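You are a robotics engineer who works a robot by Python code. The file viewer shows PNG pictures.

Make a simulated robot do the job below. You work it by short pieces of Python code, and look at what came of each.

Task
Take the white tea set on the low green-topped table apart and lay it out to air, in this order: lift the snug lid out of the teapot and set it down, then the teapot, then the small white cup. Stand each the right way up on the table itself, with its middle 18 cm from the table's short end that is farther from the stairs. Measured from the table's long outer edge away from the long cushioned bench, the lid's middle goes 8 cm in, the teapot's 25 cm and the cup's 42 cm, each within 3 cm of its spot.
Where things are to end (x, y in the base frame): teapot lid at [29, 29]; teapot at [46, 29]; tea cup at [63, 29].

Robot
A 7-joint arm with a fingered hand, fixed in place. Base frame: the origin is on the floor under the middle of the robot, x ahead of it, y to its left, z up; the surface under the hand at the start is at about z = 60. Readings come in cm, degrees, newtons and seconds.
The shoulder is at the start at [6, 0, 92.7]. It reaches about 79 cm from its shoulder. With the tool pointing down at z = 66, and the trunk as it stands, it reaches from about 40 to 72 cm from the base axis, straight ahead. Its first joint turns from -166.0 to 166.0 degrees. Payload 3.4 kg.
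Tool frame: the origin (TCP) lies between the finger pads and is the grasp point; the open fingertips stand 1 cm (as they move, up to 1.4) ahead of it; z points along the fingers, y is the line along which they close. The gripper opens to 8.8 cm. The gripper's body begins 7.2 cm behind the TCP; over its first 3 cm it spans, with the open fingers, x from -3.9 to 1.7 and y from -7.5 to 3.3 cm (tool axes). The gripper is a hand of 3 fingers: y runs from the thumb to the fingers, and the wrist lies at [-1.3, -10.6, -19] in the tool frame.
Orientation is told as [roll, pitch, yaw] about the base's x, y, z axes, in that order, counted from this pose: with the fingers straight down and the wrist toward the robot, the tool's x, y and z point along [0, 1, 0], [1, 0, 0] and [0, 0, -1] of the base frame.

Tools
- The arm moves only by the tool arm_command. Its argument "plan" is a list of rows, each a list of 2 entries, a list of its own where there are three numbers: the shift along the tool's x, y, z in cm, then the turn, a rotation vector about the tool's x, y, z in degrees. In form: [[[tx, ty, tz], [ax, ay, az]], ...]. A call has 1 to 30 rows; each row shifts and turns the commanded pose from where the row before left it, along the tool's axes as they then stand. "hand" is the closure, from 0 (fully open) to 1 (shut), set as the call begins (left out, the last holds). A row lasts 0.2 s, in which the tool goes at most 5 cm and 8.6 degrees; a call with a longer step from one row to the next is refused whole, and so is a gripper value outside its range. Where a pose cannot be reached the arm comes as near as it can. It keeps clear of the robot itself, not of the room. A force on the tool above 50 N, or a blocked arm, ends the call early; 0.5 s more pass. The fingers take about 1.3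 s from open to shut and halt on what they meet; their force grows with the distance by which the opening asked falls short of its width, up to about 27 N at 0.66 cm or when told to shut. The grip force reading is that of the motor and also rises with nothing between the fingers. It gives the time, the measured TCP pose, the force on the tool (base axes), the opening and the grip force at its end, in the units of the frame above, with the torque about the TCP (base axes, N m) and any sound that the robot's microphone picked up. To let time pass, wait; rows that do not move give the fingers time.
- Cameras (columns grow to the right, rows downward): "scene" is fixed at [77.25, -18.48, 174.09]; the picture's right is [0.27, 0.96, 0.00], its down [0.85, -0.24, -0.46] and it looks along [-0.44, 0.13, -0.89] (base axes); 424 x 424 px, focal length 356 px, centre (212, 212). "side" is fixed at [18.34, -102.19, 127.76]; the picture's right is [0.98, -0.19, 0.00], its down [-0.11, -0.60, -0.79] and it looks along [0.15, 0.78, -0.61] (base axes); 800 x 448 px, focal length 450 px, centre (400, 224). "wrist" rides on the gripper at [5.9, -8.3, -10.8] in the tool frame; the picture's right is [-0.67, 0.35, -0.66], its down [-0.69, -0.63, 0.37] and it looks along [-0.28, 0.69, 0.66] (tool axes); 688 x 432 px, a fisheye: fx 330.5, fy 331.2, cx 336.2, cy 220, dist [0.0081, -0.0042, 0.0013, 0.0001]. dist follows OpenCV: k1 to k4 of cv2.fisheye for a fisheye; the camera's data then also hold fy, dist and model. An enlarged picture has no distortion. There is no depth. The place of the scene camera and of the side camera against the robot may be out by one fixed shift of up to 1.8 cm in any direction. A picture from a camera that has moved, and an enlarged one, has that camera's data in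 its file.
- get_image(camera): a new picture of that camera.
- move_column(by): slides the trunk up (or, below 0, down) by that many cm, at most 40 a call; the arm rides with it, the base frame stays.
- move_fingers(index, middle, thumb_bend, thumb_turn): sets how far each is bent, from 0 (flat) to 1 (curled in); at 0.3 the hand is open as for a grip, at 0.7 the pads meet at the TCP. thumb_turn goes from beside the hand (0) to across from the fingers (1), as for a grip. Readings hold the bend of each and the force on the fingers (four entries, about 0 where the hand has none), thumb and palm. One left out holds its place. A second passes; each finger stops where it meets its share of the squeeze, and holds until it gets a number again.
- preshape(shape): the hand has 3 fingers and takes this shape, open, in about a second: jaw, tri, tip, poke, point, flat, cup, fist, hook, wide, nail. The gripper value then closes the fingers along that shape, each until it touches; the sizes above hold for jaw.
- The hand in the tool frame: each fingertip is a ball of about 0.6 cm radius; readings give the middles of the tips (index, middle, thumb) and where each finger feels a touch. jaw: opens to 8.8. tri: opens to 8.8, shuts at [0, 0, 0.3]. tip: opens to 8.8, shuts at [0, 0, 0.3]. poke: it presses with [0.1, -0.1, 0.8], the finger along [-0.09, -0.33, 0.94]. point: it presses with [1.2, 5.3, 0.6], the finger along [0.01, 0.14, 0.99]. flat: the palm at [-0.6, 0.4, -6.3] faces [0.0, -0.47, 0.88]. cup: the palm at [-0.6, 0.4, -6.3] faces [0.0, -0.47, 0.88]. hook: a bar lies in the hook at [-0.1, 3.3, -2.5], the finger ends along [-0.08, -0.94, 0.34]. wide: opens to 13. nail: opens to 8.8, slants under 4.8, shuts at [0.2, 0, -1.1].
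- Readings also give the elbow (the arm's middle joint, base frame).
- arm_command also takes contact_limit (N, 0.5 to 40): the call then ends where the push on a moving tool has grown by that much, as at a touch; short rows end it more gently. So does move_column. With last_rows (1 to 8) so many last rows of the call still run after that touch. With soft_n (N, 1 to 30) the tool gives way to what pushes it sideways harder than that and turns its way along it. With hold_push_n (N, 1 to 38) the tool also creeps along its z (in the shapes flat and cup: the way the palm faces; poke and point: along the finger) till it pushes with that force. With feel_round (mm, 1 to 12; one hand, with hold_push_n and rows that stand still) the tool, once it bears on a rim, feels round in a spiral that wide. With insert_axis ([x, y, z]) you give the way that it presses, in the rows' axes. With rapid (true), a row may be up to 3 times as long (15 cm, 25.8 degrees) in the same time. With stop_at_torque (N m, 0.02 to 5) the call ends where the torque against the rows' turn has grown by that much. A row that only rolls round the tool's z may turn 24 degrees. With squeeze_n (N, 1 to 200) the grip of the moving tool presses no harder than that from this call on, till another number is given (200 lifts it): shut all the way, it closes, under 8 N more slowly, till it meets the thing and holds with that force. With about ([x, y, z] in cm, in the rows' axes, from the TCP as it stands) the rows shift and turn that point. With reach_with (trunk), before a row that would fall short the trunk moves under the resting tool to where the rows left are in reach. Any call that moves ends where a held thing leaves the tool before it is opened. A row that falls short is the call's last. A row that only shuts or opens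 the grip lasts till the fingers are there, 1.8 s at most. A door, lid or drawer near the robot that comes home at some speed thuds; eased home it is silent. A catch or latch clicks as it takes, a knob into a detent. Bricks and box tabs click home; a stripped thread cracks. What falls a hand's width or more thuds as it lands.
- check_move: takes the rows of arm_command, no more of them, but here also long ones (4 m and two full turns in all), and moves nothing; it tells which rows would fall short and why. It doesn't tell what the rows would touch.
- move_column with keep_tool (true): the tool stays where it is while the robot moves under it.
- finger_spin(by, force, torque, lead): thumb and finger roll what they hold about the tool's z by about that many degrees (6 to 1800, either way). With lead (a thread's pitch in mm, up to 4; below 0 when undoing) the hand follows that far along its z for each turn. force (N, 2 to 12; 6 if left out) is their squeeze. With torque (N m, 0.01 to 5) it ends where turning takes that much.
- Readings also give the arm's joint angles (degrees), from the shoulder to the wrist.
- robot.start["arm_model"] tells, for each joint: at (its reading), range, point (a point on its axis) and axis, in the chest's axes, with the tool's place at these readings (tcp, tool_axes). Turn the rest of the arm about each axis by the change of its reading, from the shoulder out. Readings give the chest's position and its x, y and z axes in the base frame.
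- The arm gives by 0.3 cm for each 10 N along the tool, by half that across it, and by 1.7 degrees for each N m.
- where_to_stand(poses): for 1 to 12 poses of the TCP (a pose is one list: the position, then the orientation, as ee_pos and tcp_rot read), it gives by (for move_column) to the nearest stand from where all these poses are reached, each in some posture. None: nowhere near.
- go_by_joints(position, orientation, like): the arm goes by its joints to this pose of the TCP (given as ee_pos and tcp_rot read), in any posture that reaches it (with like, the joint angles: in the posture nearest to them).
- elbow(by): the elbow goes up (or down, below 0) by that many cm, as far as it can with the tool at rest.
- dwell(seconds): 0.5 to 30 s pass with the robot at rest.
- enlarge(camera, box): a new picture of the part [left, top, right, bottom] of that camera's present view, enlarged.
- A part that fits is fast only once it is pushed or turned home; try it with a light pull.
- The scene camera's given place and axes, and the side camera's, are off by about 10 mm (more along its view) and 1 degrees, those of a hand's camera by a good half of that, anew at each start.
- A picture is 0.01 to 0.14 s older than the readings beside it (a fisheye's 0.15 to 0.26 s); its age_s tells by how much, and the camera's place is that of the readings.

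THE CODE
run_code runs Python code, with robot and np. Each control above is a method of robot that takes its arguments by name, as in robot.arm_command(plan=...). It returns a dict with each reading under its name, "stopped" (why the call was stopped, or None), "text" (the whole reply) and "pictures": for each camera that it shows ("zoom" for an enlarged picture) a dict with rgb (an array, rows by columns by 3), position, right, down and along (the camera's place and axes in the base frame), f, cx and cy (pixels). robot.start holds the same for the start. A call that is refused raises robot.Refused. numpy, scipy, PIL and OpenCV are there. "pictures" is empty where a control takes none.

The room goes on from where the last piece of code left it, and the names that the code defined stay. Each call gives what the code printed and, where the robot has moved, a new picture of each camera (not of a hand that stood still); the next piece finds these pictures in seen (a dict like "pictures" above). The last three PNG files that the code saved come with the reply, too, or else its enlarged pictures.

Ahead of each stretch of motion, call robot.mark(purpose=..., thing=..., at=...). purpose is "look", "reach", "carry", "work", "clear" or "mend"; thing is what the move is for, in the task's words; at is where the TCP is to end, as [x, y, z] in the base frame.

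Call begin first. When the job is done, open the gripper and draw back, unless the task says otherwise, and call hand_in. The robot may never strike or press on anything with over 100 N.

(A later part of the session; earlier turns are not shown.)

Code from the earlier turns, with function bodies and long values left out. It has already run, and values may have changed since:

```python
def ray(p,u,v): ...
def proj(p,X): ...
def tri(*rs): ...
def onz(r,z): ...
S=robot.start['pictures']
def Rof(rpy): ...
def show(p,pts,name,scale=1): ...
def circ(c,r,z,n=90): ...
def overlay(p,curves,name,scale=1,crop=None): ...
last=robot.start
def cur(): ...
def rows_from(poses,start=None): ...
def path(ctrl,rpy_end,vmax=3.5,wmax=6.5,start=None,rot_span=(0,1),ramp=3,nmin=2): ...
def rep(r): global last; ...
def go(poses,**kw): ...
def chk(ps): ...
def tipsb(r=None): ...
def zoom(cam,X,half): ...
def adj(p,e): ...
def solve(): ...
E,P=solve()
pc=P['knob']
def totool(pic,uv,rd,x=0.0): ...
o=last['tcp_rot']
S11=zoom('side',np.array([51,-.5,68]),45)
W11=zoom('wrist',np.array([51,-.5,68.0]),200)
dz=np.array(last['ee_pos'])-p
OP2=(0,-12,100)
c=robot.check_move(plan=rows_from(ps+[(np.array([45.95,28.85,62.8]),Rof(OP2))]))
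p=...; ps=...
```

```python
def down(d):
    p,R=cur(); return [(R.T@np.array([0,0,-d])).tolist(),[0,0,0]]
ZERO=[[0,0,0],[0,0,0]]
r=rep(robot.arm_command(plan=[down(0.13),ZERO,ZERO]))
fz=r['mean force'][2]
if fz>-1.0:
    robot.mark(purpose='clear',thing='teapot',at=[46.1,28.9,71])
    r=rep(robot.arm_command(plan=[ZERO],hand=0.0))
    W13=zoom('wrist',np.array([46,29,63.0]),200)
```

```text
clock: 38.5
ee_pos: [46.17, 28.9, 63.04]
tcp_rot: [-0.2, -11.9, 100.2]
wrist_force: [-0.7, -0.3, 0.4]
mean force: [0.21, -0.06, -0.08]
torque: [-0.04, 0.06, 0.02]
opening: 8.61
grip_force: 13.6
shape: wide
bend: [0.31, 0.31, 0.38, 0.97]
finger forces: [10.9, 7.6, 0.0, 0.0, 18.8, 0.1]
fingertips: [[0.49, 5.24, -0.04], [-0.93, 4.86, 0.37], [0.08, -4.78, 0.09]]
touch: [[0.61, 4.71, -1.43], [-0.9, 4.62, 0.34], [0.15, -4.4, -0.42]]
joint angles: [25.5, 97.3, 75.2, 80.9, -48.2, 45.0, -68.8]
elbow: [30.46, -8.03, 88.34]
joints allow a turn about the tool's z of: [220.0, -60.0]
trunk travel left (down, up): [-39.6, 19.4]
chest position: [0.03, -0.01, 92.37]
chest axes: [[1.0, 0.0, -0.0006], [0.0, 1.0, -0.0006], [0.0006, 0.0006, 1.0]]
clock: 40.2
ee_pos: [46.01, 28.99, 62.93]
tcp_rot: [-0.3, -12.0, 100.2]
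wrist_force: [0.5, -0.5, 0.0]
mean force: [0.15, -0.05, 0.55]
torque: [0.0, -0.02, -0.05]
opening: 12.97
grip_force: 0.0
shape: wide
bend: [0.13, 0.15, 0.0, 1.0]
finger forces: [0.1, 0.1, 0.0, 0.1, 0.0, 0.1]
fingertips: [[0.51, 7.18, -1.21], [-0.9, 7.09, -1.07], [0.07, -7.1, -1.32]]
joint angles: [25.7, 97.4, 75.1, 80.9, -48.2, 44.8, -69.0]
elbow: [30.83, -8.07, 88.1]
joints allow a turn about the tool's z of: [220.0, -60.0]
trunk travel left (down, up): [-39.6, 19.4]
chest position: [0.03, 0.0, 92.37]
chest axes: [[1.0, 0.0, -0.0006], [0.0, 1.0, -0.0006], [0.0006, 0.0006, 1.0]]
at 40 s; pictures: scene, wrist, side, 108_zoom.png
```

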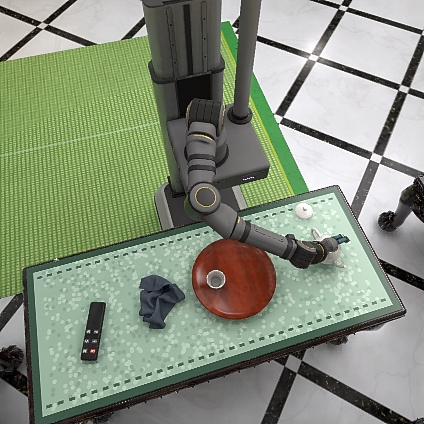

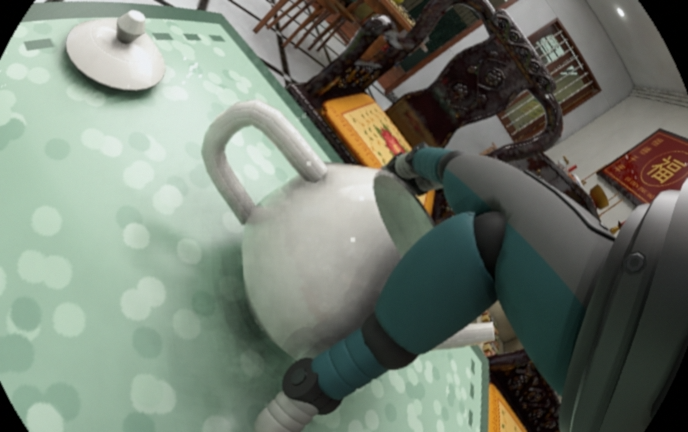

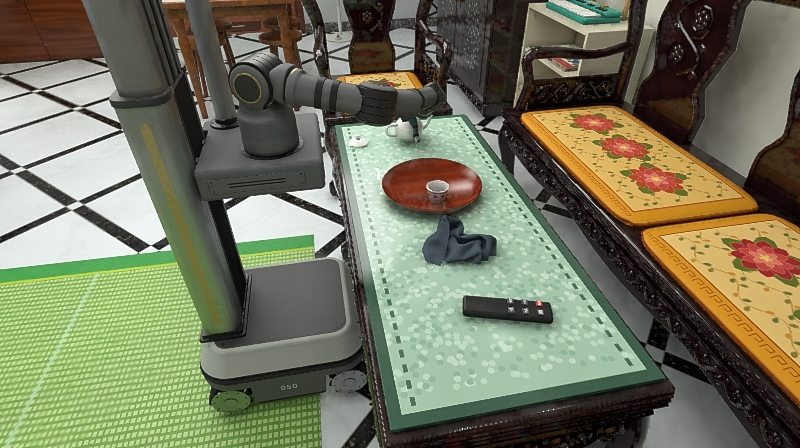

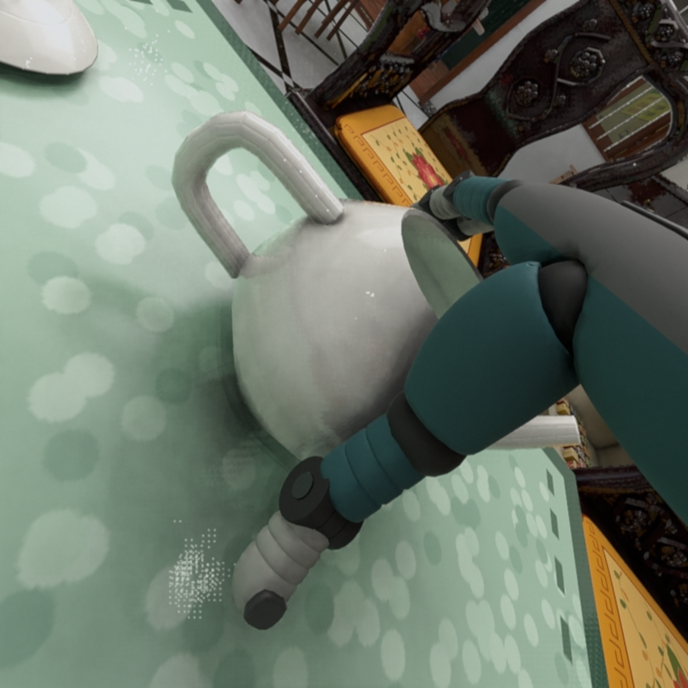

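```python
OC=(0,0,35)
cup=P['cup'].copy()
xd=Rof(OC)[:,0]
gc=cup+0.12*xd
ps=path([(46.0,29.0,68),(46.0,28.5,74.0),(45.7,8,74.5),(gc[0],gc[1],73),(gc[0],gc[1],67.0)],OC,vmax=3.8,wmax=7,ramp=3,rot_span=(0.2,0.9))
print(np.array([p for p,_ in ps]))
c=robot.check_move(plan=rows_from(ps+[(np.array([gc[0],gc[1],63.7]),Rof(OC)),(np.array([gc[0],gc[1],69]),Rof(OC)),(np.array([58,10,69]),Rof(OC)),(np.array([63,29,68]),Rof(OC)),(np.array([63,29,62.6]),Rof(OC))])); print(c['text'])
if 'every row is in reach' in c['text']:
    robot.mark(purpose='reach',thing='tea cup',at=[gc[0],gc[1],63.7])
    r=go(ps)
    S14=zoom('side',cup+[0,0,1],40); W14=zoom('wrist',cup+[0,0,-1],130)
    overlay(adj(S14,E[1]),[circ(cup,2.9,cup[2]),circ(cup,1.9,60.6),tipsb()],'a.png',1.5)
    overlay(adj(W14,E[0]),[circ(cup,2.9,cup[2]),circ(cup,1.9,60.6),tipsb()],'b.png',1.3)
```

```text
[[46.01 28.99 64.14]
 [46.   28.96 66.57]
 [46.   28.81 70.2 ]
 [45.98 26.93 72.97]
 [45.93 23.51 73.85]
 [45.88 19.98 74.18]
 [45.82 16.43 74.29]
 [45.77 12.88 74.31]
 [45.72  9.34 74.27]
 [45.67  5.79 74.15]
 [45.62  2.25 73.95]
 [45.57 -1.28 73.62]
 [45.52 -4.69 72.69]
 [45.49 -7.44 70.46]
 [45.47 -8.28 68.21]
 [45.47 -8.37 67.  ]]
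every row is in reach
fingertips at the last pose, as now bent (base frame): [[68.5, 33.3, 63.8], [69.3, 32.2, 63.6], [57.1, 24.8, 63.9]]
clock: 43.9
ee_pos: [45.45, -8.6, 67.1]
tcp_rot: [0.1, 0.3, 35.1]
wrist_force: [0.1, 1.0, -0.8]
torque: [0.0, 0.04, 0.04]
opening: 12.97
grip_force: 0.0
shape: wide
bend: [0.13, 0.15, 0.0, 1.0]
finger forces: [0.1, 0.0, 0.0, 0.1, 0.0, 0.1]
fingertips: [[0.51, 7.18, -1.21], [-0.9, 7.09, -1.07], [-0.03, -7.06, -1.3]]
joint angles: [81.5, 61.1, 62.2, 117.6, -50.8, 19.3, -30.3]
elbow: [12.67, -22.84, 103.44]
joints allow a turn about the tool's z of: [250.0, -170.0]
trunk travel left (down, up): [-39.6, 19.4]
chest position: [0.14, -0.14, 92.32]
chest axes: [[1.0, 0.0, -0.0002], [0.0, 1.0, 0.0], [0.0002, 0.0, 1.0]]
at 44 s; pictures: scene, wrist, side, a.png, b.png
```

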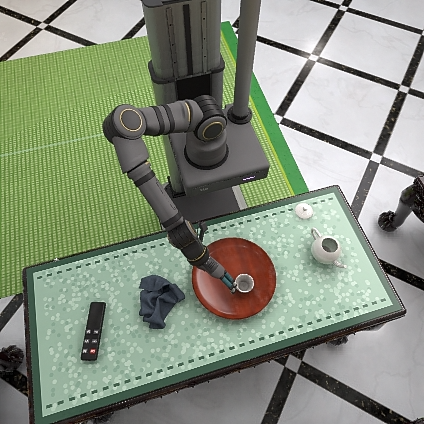

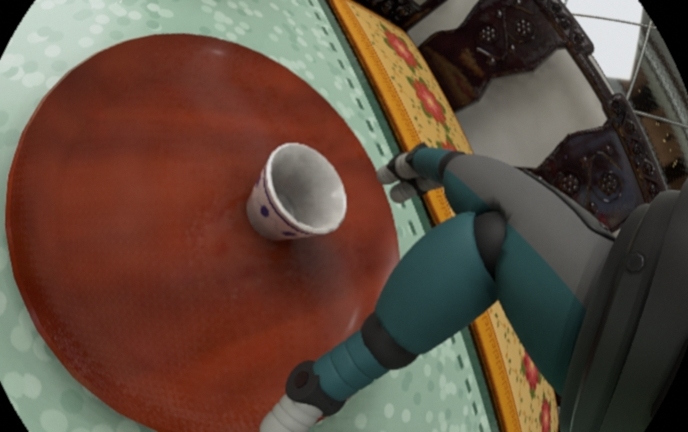

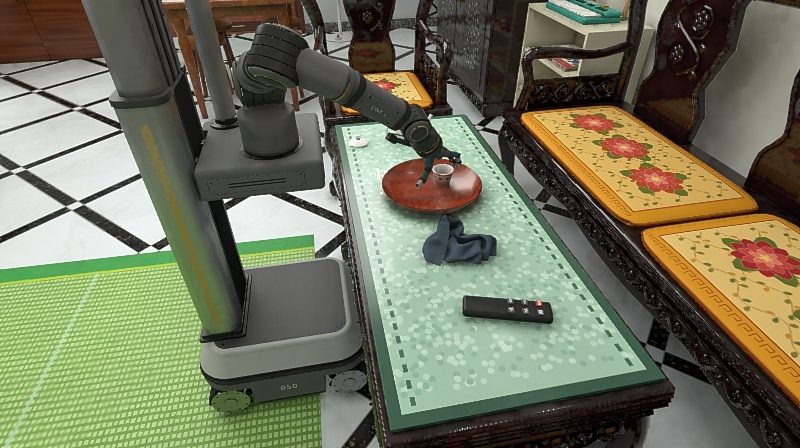

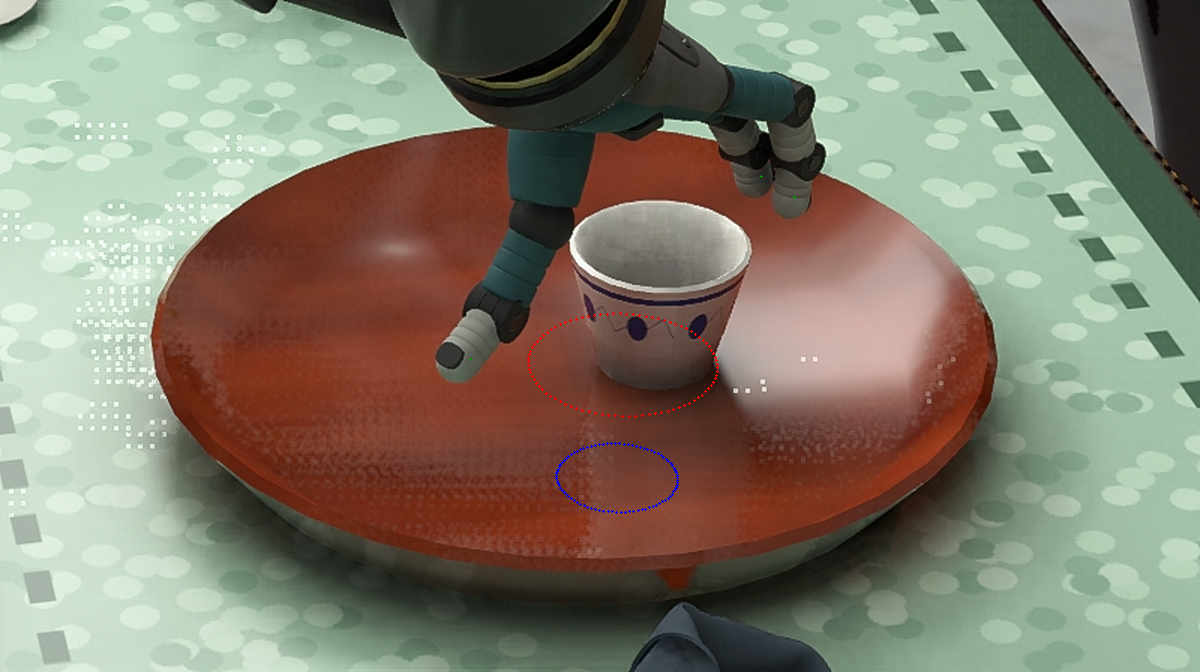

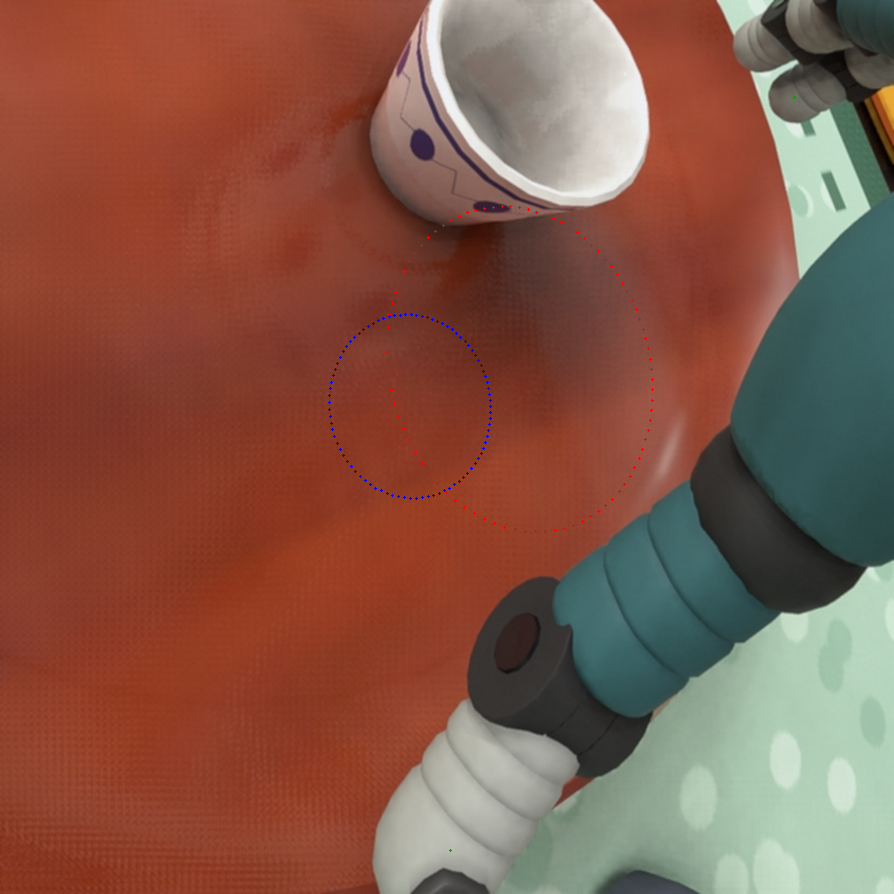

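```python
A14=adj(S14,E[1])
c0=onz(ray(A14,661/1.5,246/1.5),cup[2]); print(c0)
W15=zoom('wrist',c0+[0,0,-1],90); C15=zoom('scene',c0,22); S15=zoom('side',c0+[0,0,-1],22)
def fit_rim(pics,c0,r=2.9):
    pass
for nm,pic,e,sc in (('a.png',W15,E[0],1.3),('b.png',C15,E[2],2),('c.png',S15,E[1],1.5)):
    overlay(adj(pic,e),[circ(c0,2.9,c0[2]),circ(c0,1.9,60.6)],nm,sc)
now=robot.get_image(camera='side')['pictures']['side']['rgb']; nows=robot.get_image(camera='scene')['pictures']['scene']['rgb']
def traymask(im):
    im=im.astype(int); return (im[...,0]>im[...,1]+35)&(im[...,0]>70)&(im[...,1]<110)
for a,b,box in ((S['side']['rgb'],now,(370,150,495,220)),(S['scene']['rgb'],nows,(180,228,290,330))):
    for im in (a,b):
        m=traymask(np.array(im)[box[1]:box[3],box[0]:box[2]]); ys,xs=np.nonzero(m); print(xs.min(),xs.max(),ys.min(),ys.max())
```

```text
[48.54 -1.95 64.84]
12 110 9 60
13 110 9 60
12 95 10 90
12 95 10 90
at 44 s; pictures: a.png, b.png, c.png
```

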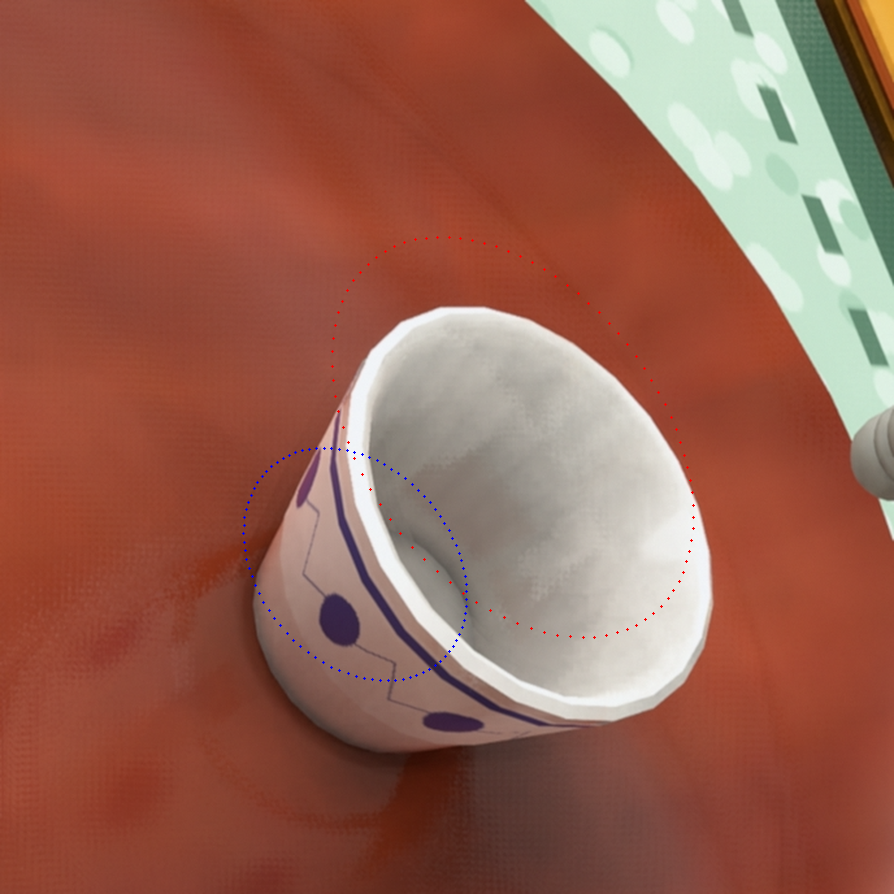

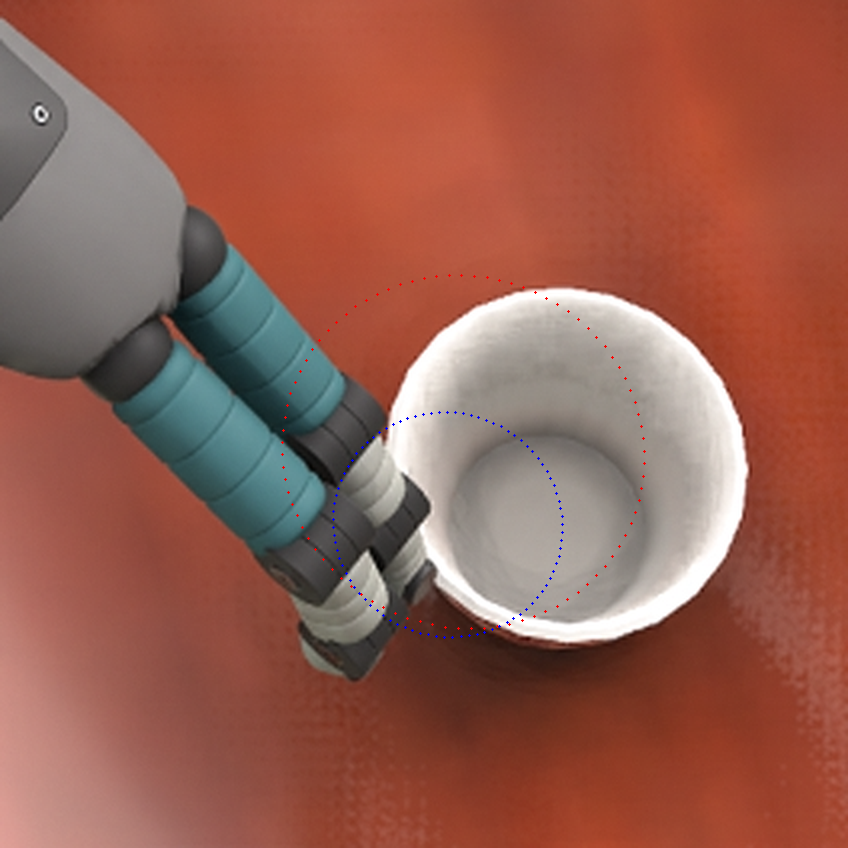

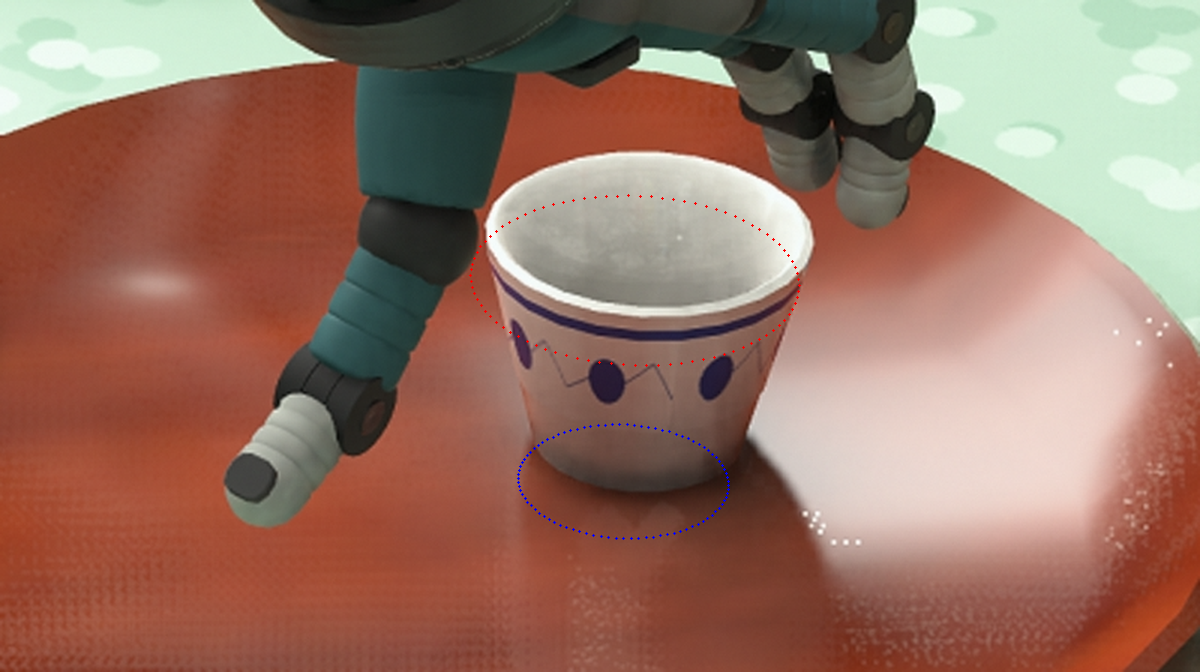

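```python
import time
print([p.get('age_s') for p in (S14,W14,W15,C15,S15)])
print('scene',onz(ray(adj(C15,E[2]),568/2,465/2),cup[2]),'side',onz(ray(adj(S15,E[1]),650/1.5,234/1.5),cup[2]))
time.sleep(1.5)
c1=np.array([49.2,-0.4,cup[2]])
W16=zoom('wrist',c1+[0,0,-1],90); C16=zoom('scene',c1,30); S16=zoom('side',c1+[0,0,-1],30)
print([p.get('age_s') for p in (W16,C16,S16)])
for nm,pic,e,sc in (('a.png',W16,E[0],1.3),('b.png',C16,E[2],2),('c.png',S16,E[1],1.5)):
    overlay(adj(pic,e),[circ(c1,2.9,c1[2]),circ(c1,1.9,60.6)],nm,sc)
```

```text
[0.031, 0.195, 0.195, 0.036, 0.021]
scene [49.25 -0.42 64.84] side [49.22 -0.49 64.84]
[0.195, 0.036, 0.021]
at 44 s; pictures: a.png, b.png, c.png
```

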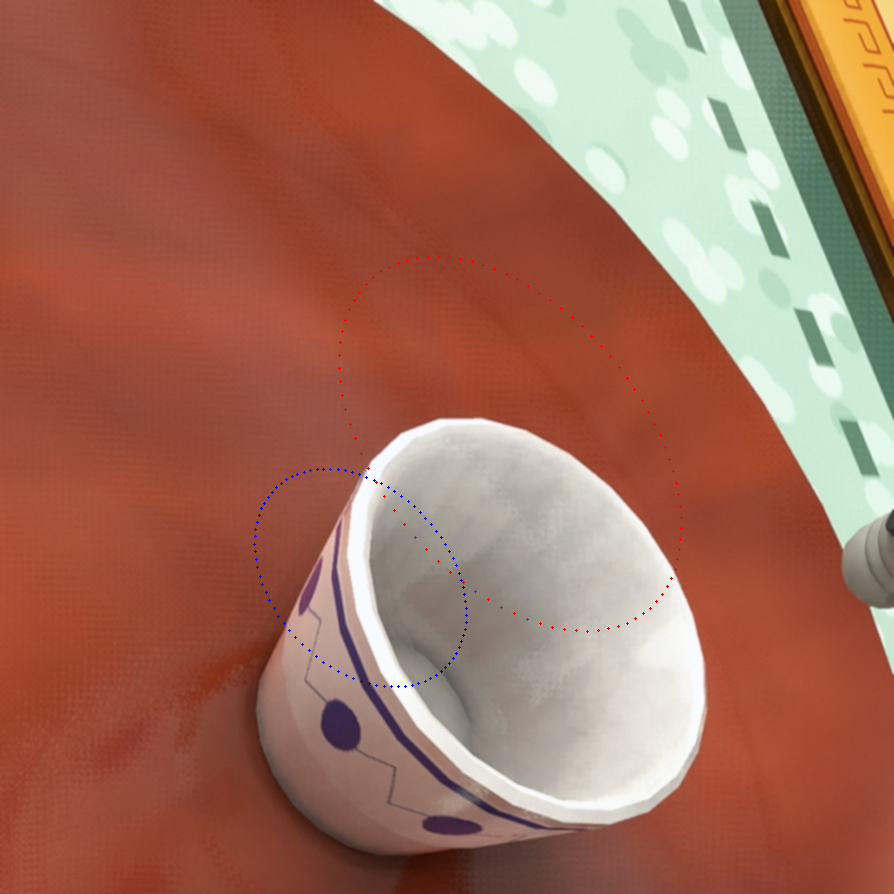

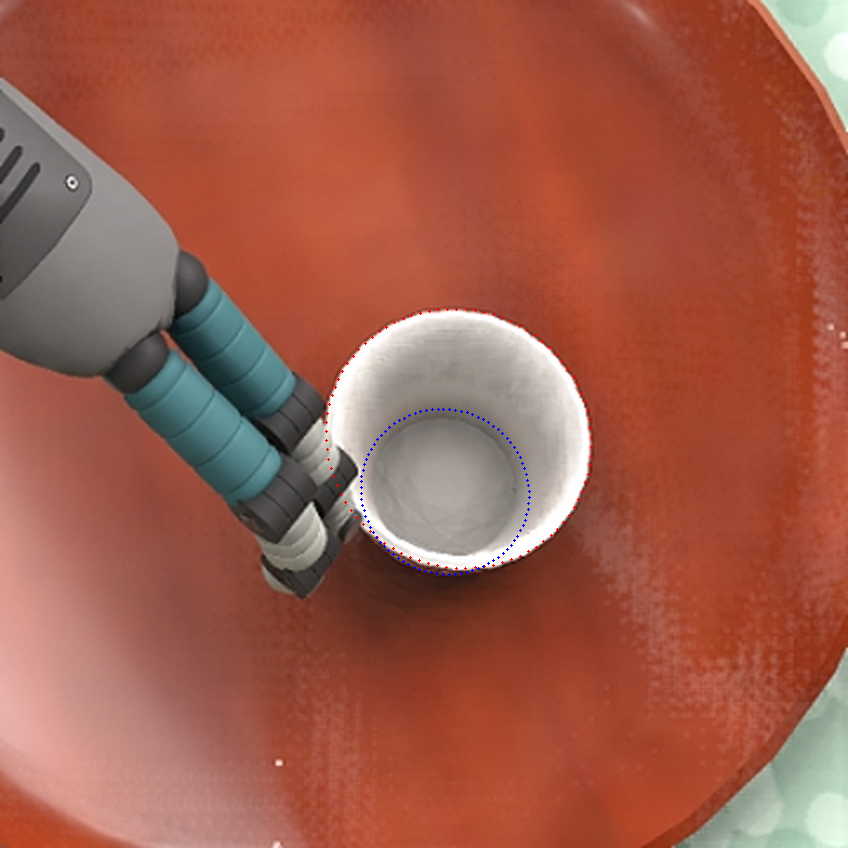

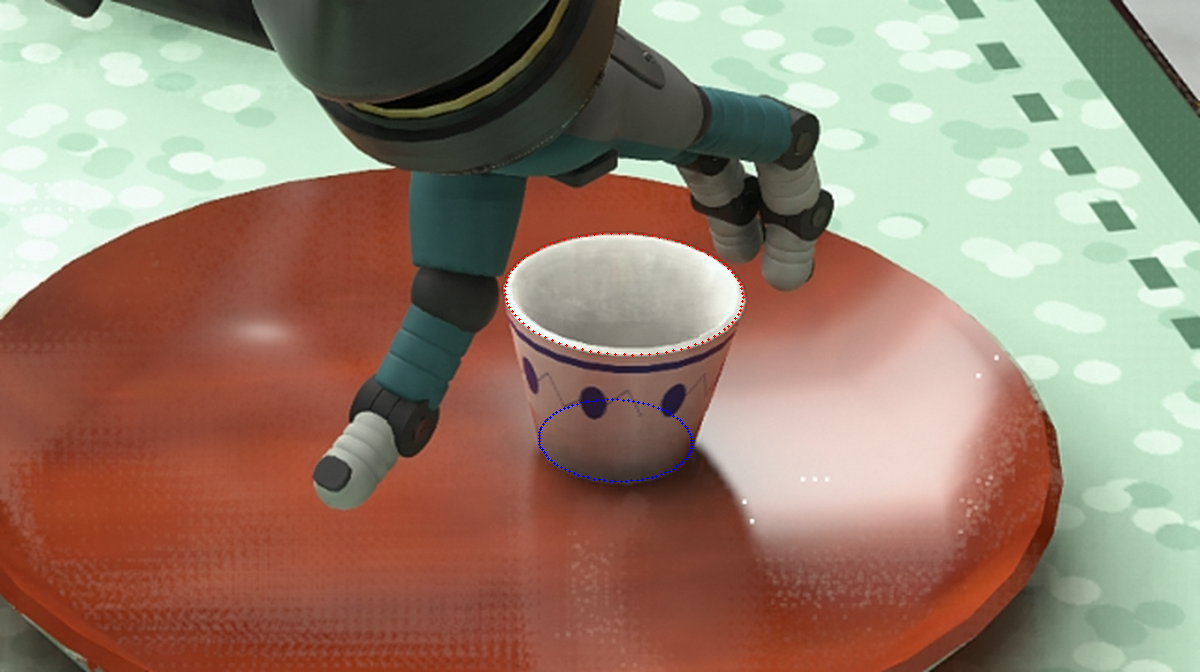

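```python
cup=np.array([49.23,-0.45,64.84]); gc=cup+0.12*xd
robot.mark(purpose='reach',thing='tea cup',at=[gc[0],gc[1],63.7])
r=go(path([(gc[0],gc[1],68.2),(gc[0],gc[1],66.3)],OC,vmax=2.5,ramp=2),hand=0.33)
S17=zoom('side',cup+[0,0,1],30); W17=zoom('wrist',cup+[0,0,-1],130); C17=zoom('scene',cup,30)
for nm,pic,e,sc in (('a.png',W17,E[0],1.3),('b.png',C17,E[2],2),('c.png',S17,E[1],1.5)):
    overlay(adj(pic,e),[circ(cup,2.9,cup[2]),circ(cup,1.9,60.6),tipsb()],nm,sc)
```

```text
clock: 45.6
ee_pos: [49.01, -0.47, 66.24]
tcp_rot: [0.0, -0.3, 34.7]
wrist_force: [-0.3, 0.0, -0.7]
torque: [0.0, 0.01, -0.03]
opening: 8.82
grip_force: 0.0
shape: wide
bend: [0.34, 0.31, 0.36, 0.97]
finger forces: [0.0, 0.0, 0.0, 0.0, 0.0, 0.0]
fingertips: [[0.58, 4.44, 0.44], [-0.96, 4.92, 0.28], [0.08, -4.95, 0.13]]
joint angles: [57.7, 53.1, 51.0, 115.5, -52.4, 7.4, -11.5]
elbow: [19.93, -17.24, 106.4]
joints allow a turn about the tool's z of: [230.0, -170.0]
trunk travel left (down, up): [-39.6, 19.4]
chest position: [0.15, -0.13, 92.31]
chest axes: [[1.0, 0.0, -0.0004], [0.0, 1.0, -0.0002], [0.0004, 0.0002, 1.0]]
at 46 s; pictures: scene, wrist, side, a.png, b.png, c.png
```

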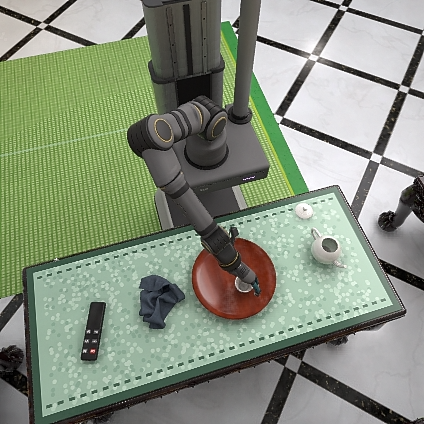

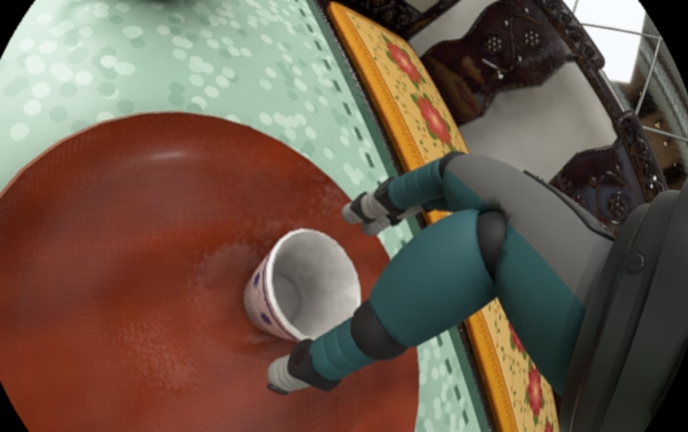

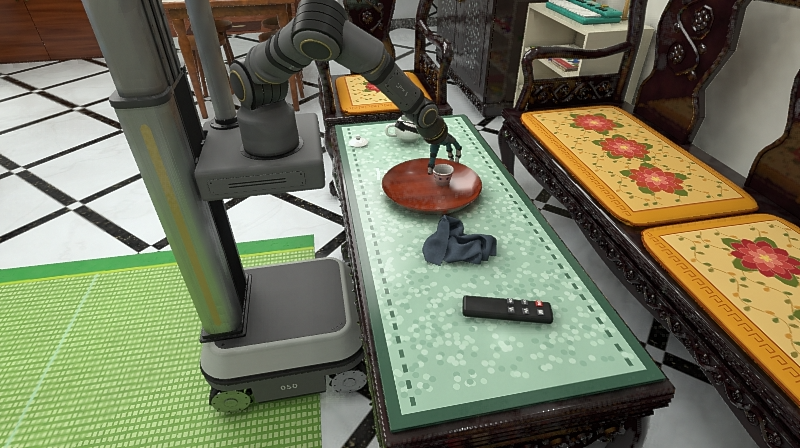

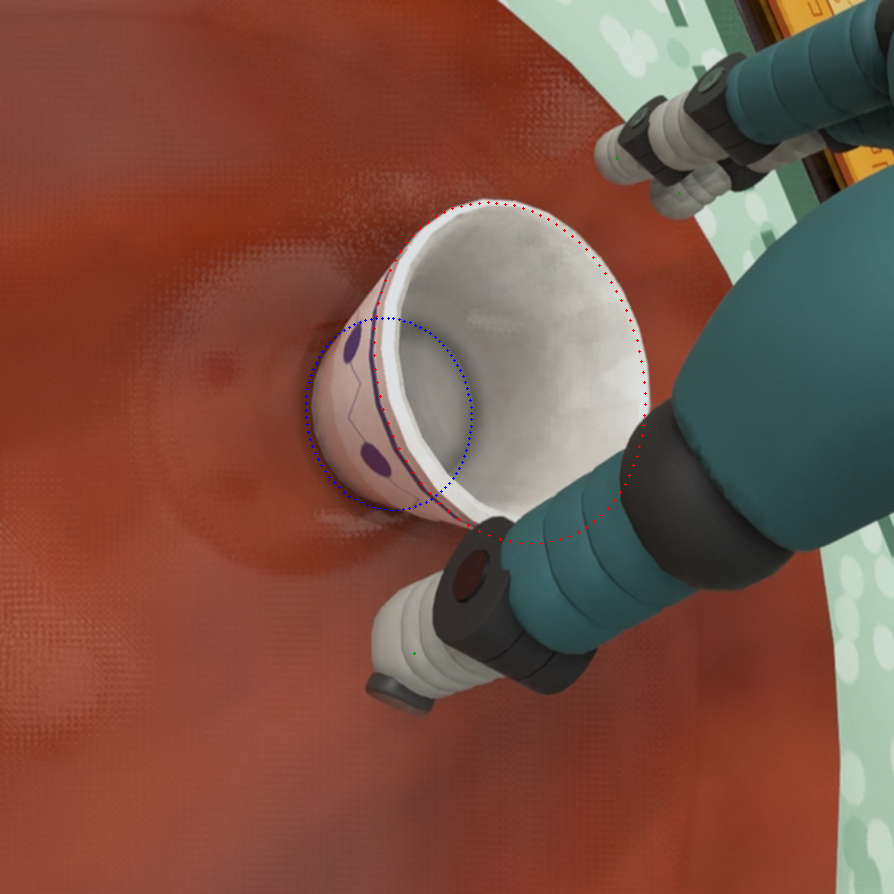

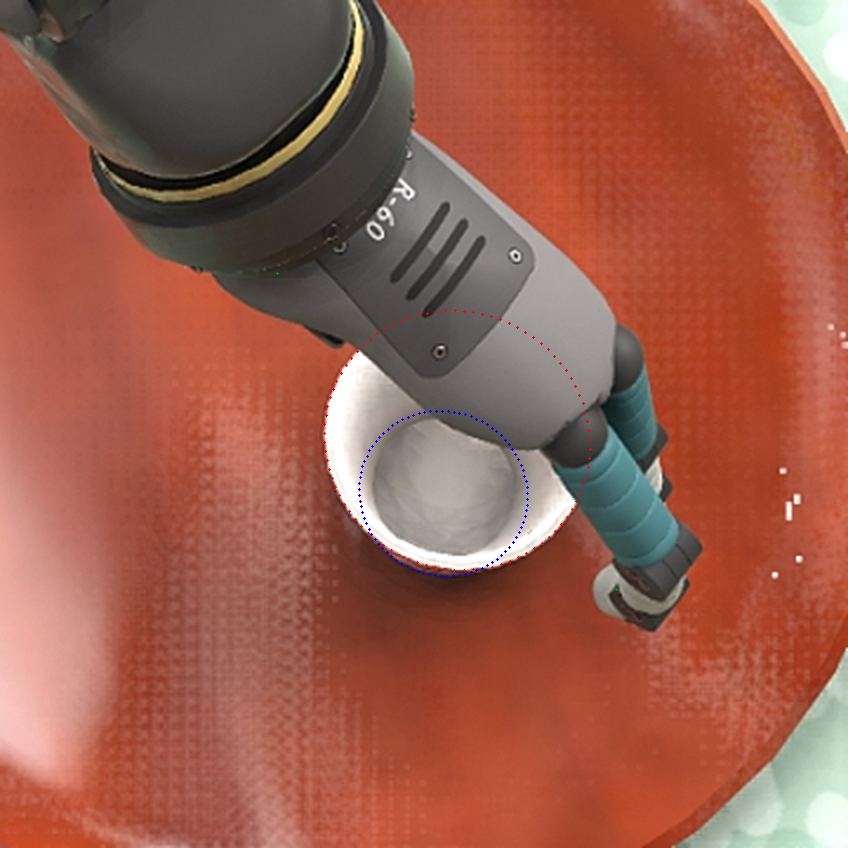

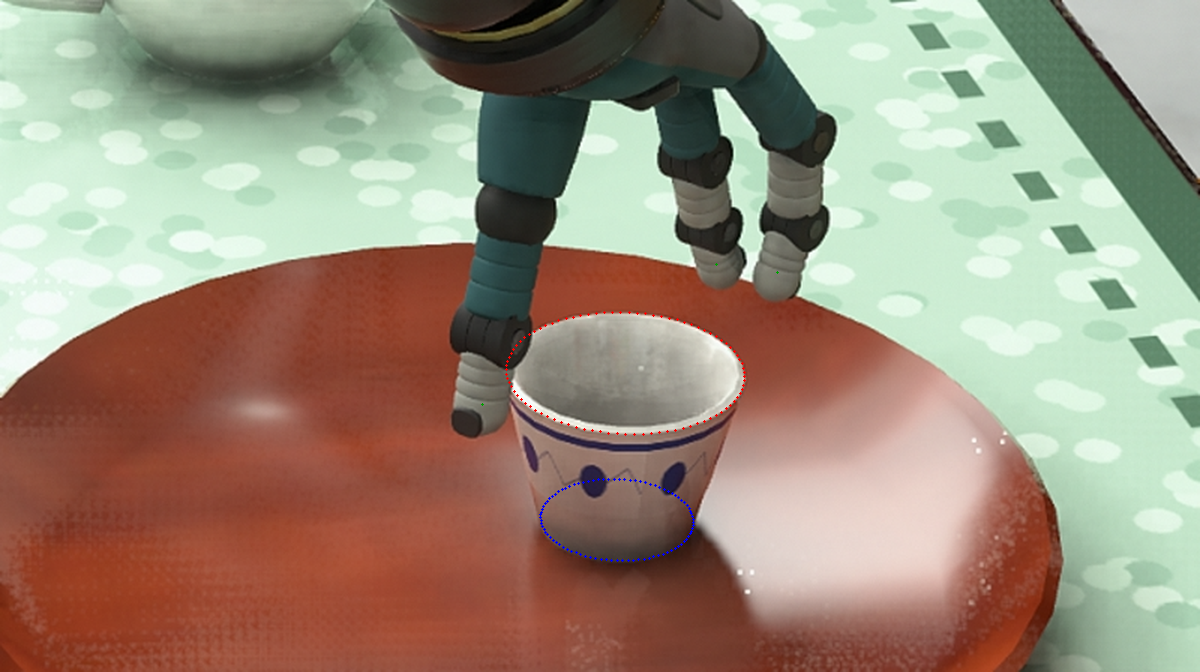

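```python
r=go(path([(gc[0],gc[1],65.2),(gc[0],gc[1],64.0)],OC,vmax=1.2,ramp=2),contact_limit=4)
if not r['stopped']:
    r=rep(robot.arm_command(plan=[ZERO],hand=1.0,squeeze_n=8))
print(tipsb())
S18=zoom('side',cup+[0,0,1],30); W18=zoom('wrist',cup+[0,0,-1],130)
for nm,pic,e,sc in (('a.png',W18,E[0],1.3),('c.png',S18,E[1],1.5)):
    overlay(adj(pic,e),[circ(cup,2.9,cup[2]),circ(cup,1.9,60.6),tipsb()],nm,sc)
```

```text
clock: 47.1
ee_pos: [49.3, -0.07, 64.04]
tcp_rot: [-0.3, 0.1, 35.3]
wrist_force: [-0.2, -0.2, 0.3]
torque: [-0.02, -0.01, 0.03]
opening: 8.71
grip_force: 0.0
shape: wide
bend: [0.33, 0.31, 0.3, 0.97]
finger forces: [0.0, 0.1, 0.1, 0.0, 0.0, 0.0]
fingertips: [[0.48, 4.63, 0.41], [-0.96, 4.92, 0.28], [-0.04, -4.99, 0.14]]
joint angles: [53.3, 54.8, 46.1, 113.7, -53.3, 4.6, -11.2]
elbow: [21.61, -16.59, 105.2]
joints allow a turn about the tool's z of: [230.0, -170.0]
trunk travel left (down, up): [-39.6, 19.4]
chest position: [0.16, -0.12, 92.31]
chest axes: [[1.0, 0.0, -0.0004], [0.0, 1.0, -0.0002], [0.0004, 0.0002, 1.0]]
clock: 49.4
ee_pos: [49.3, -0.07, 64.02]
tcp_rot: [-0.3, 0.1, 35.3]
wrist_force: [0.1, 0.5, 0.2]
mean force: [0.18, -0.09, 0.01]
torque: [0.0, 0.01, 0.0]
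opening: 4.3
grip_force: 8.1
shape: wide
bend: [0.5, 0.5, 0.51, 1.0]
finger forces: [4.0, 2.9, 0.0, 0.0, 6.8, 0.1]
fingertips: [[0.6, 2.79, 0.37], [-0.9, 2.79, 0.33], [-0.03, -2.81, 0.27]]
touch: [[0.34, 2.37, 0.24], [-0.84, 2.43, 0.21], [-0.16, -2.46, 0.27]]
joint angles: [53.2, 54.8, 46.1, 113.7, -53.3, 4.5, -11.2]
elbow: [21.61, -16.59, 105.2]
joints allow a turn about the tool's z of: [230.0, -170.0]
trunk travel left (down, up): [-39.6, 19.4]
chest position: [0.16, -0.12, 92.3]
chest axes: [[1.0, 0.0, -0.0005], [0.0, 1.0, -0.0002], [0.0005, 0.0002, 1.0]]
[array([51.23,  2.03, 63.64]), array([52.1 ,  0.81, 63.69]), array([47.02, -1.72, 63.76])]
at 49 s; pictures: scene, wrist, side, a.png, c.png
```

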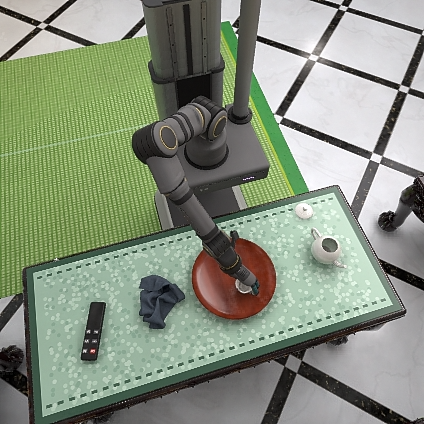

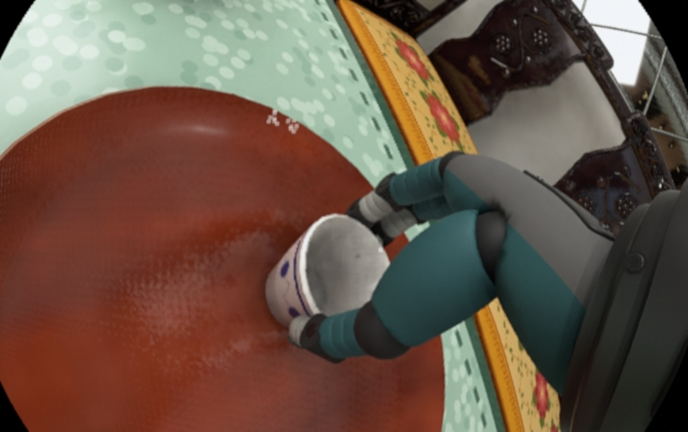

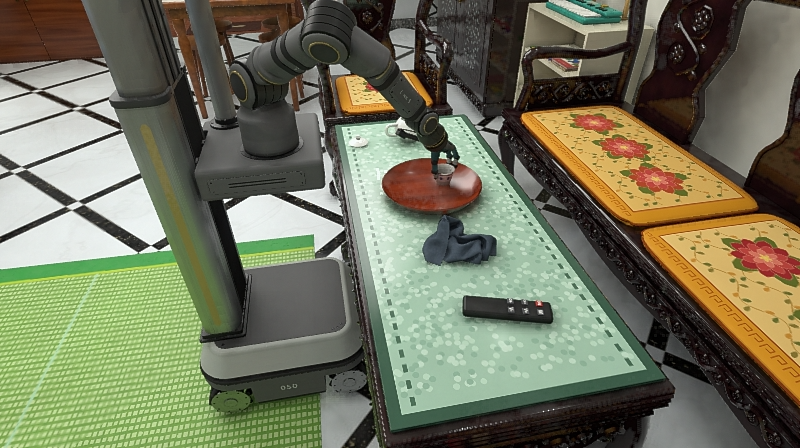

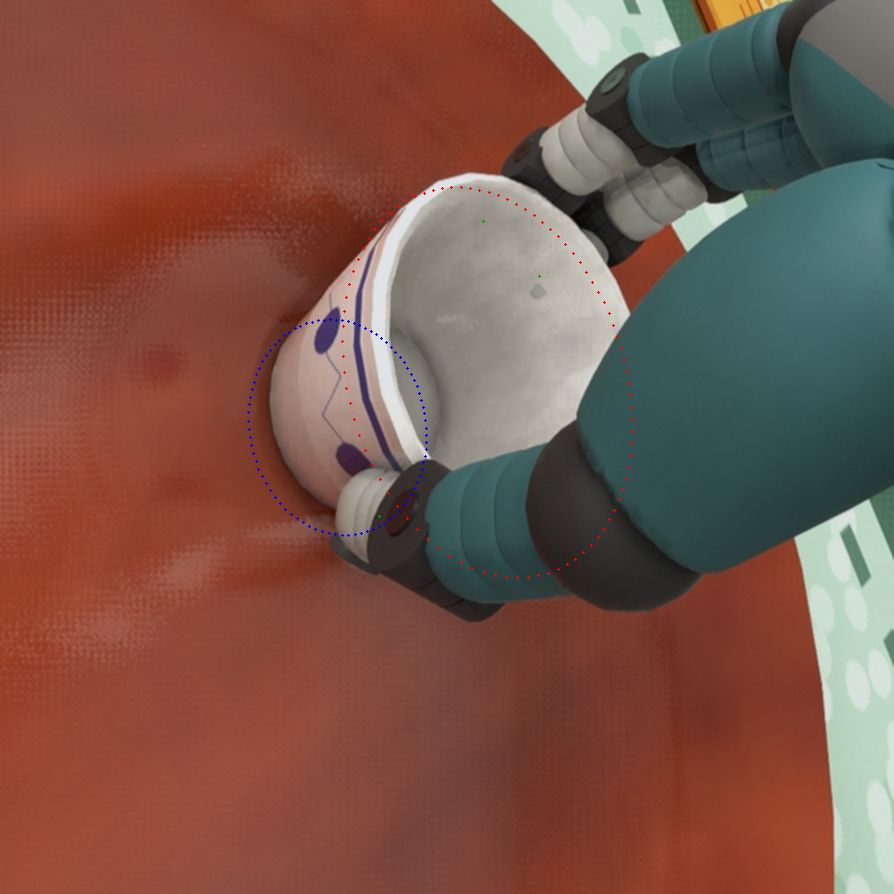

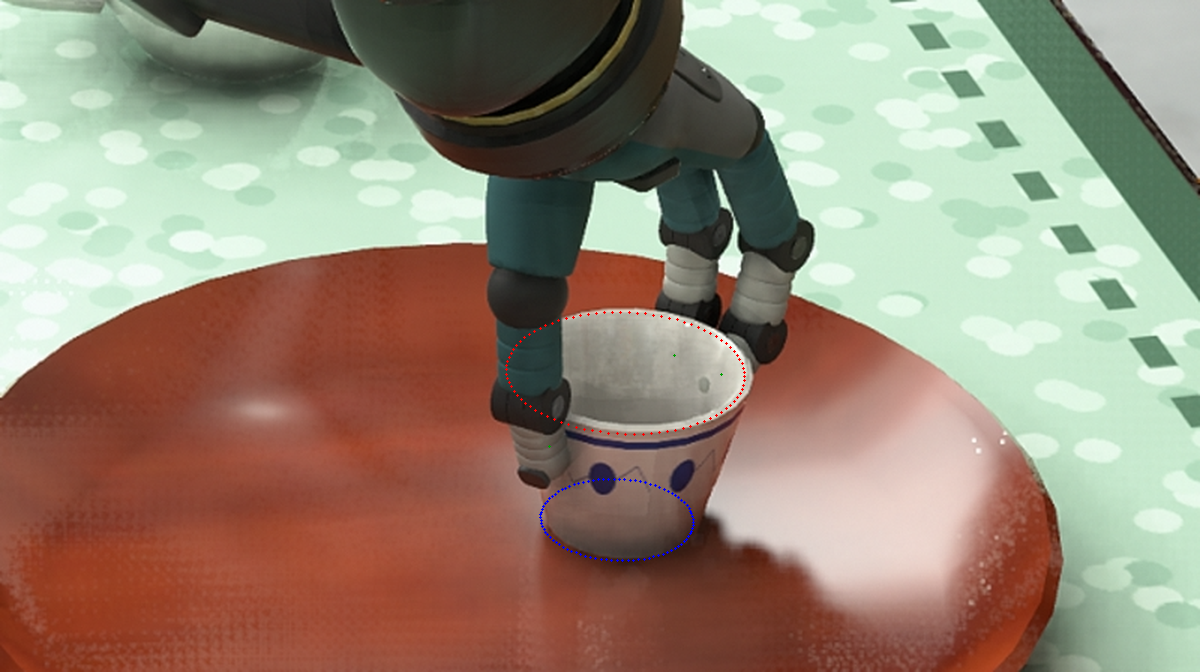

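```python
tg=np.array([63,29,0.])+0.15*xd
p,R=cur()
ps=path([(p[0],p[1],67.0),(p[0]+1.0,p[1]+1.2,70.0),(59,14,70.0),(tg[0],tg[1],69.0),(tg[0],tg[1],64.3)],OC,vmax=3.0,ramp=4)
print(np.array([p for p,_ in ps]))
c=robot.check_move(plan=rows_from(ps+[(np.array([tg[0],tg[1],62.7]),Rof(OC))])); print(c['text'])
if 'every row is in reach' in c['text']:
    robot.mark(purpose='carry',thing='tea cup',at=[tg[0],tg[1],63.2])
    r=go(ps)
    if not r['stopped'] and r['opening']>3.5:
        p,R=cur()
        ps=[(np.array([p[0],p[1],z]),R) for z in np.arange(p[2]-0.25,62.4,-0.16)]
        r=go(ps,contact_limit=1.5)
    S19=zoom('side',np.array([60,29,63]),36); W19=zoom('wrist',np.array([63,29,62.0]),150); C19=zoom('scene',np.array([58,29,63.0]),45)
```

```text
[[49.31 -0.06 64.72]
 [49.38  0.02 66.12]
 [49.7   0.41 68.16]
 [51.04  2.27 69.55]
 [52.62  4.56 69.89]
 [54.19  6.89 70.  ]
 [55.73  9.24 69.99]
 [57.13 11.68 69.95]
 [58.37 14.2  69.88]
 [59.44 16.8  69.77]
 [60.36 19.45 69.63]
 [61.11 22.15 69.45]
 [61.8  24.84 69.  ]
 [62.45 27.32 67.89]
 [62.8  28.68 66.34]
 [62.9  29.08 65.  ]
 [62.91 29.12 64.3 ]]
every row is in reach
fingertips at the last pose, as now bent (base frame): [[64.9, 31.1, 62.5], [65.8, 29.9, 62.5], [60.7, 27.4, 62.5]]
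clock: 53.3
ee_pos: [63.07, 29.08, 64.31]
tcp_rot: [0.3, 0.2, 35.2]
wrist_force: [0.8, 0.1, -0.2]
torque: [0.01, 0.0, 0.02]
opening: 4.24
grip_force: 8.0
shape: wide
bend: [0.51, 0.51, 0.51, 1.0]
finger forces: [4.3, 2.8, 0.1, 0.0, 6.8, 0.1]
fingertips: [[0.45, 2.7, 0.34], [-1.02, 2.69, 0.32], [0.05, -2.8, 0.2]]
touch: [[0.29, 2.36, 0.19], [-0.96, 2.41, 0.28], [-0.17, -2.48, 0.11]]
joint angles: [-6.7, 77.4, 38.6, 51.2, -49.0, 26.1, 9.1]
elbow: [31.26, 5.16, 95.53]
joints allow a turn about the tool's z of: [50.0, -20.0]
trunk travel left (down, up): [-39.6, 19.4]
chest position: [0.13, 0.1, 92.39]
chest axes: [[1.0, 0.0, -0.0008], [0.0, 1.0, -0.0009], [0.0008, 0.0009, 1.0]]
clock: 55.6
ee_pos: [63.01, 28.99, 63.06]
tcp_rot: [0.3, 0.2, 34.7]
wrist_force: [-0.2, 0.1, 1.2]
torque: [0.05, -0.03, -0.01]
opening: 4.17
grip_force: 7.9
shape: wide
bend: [0.5, 0.5, 0.51, 1.0]
finger forces: [4.5, 3.6, 0.1, 0.0, 6.8, 0.0]
fingertips: [[0.38, 2.73, 0.44], [-1.01, 2.75, 0.41], [0.05, -2.8, 0.2]]
touch: [[0.21, 2.35, 0.3], [-0.76, 2.47, 0.33], [-0.07, -2.35, 0.16]]
joint angles: [-7.4, 78.7, 37.5, 50.5, -49.2, 25.0, 10.1]
elbow: [31.49, 5.37, 94.71]
joints allow a turn about the tool's z of: [50.0, -20.0]
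trunk travel left (down, up): [-39.6, 19.4]
chest position: [0.11, 0.09, 92.39]
chest axes: [[1.0, 0.0, -0.0007], [0.0, 1.0, -0.0009], [0.0007, 0.0009, 1.0]]
stopped in row 9: the force on the tool changed by as much as was asked; the commanded pose now lies on the row's line, as far along as the tool got
at 56 s; pictures: scene, wrist, side, 150_zoom.png, 152_zoom.png, 154_zoom.png
```

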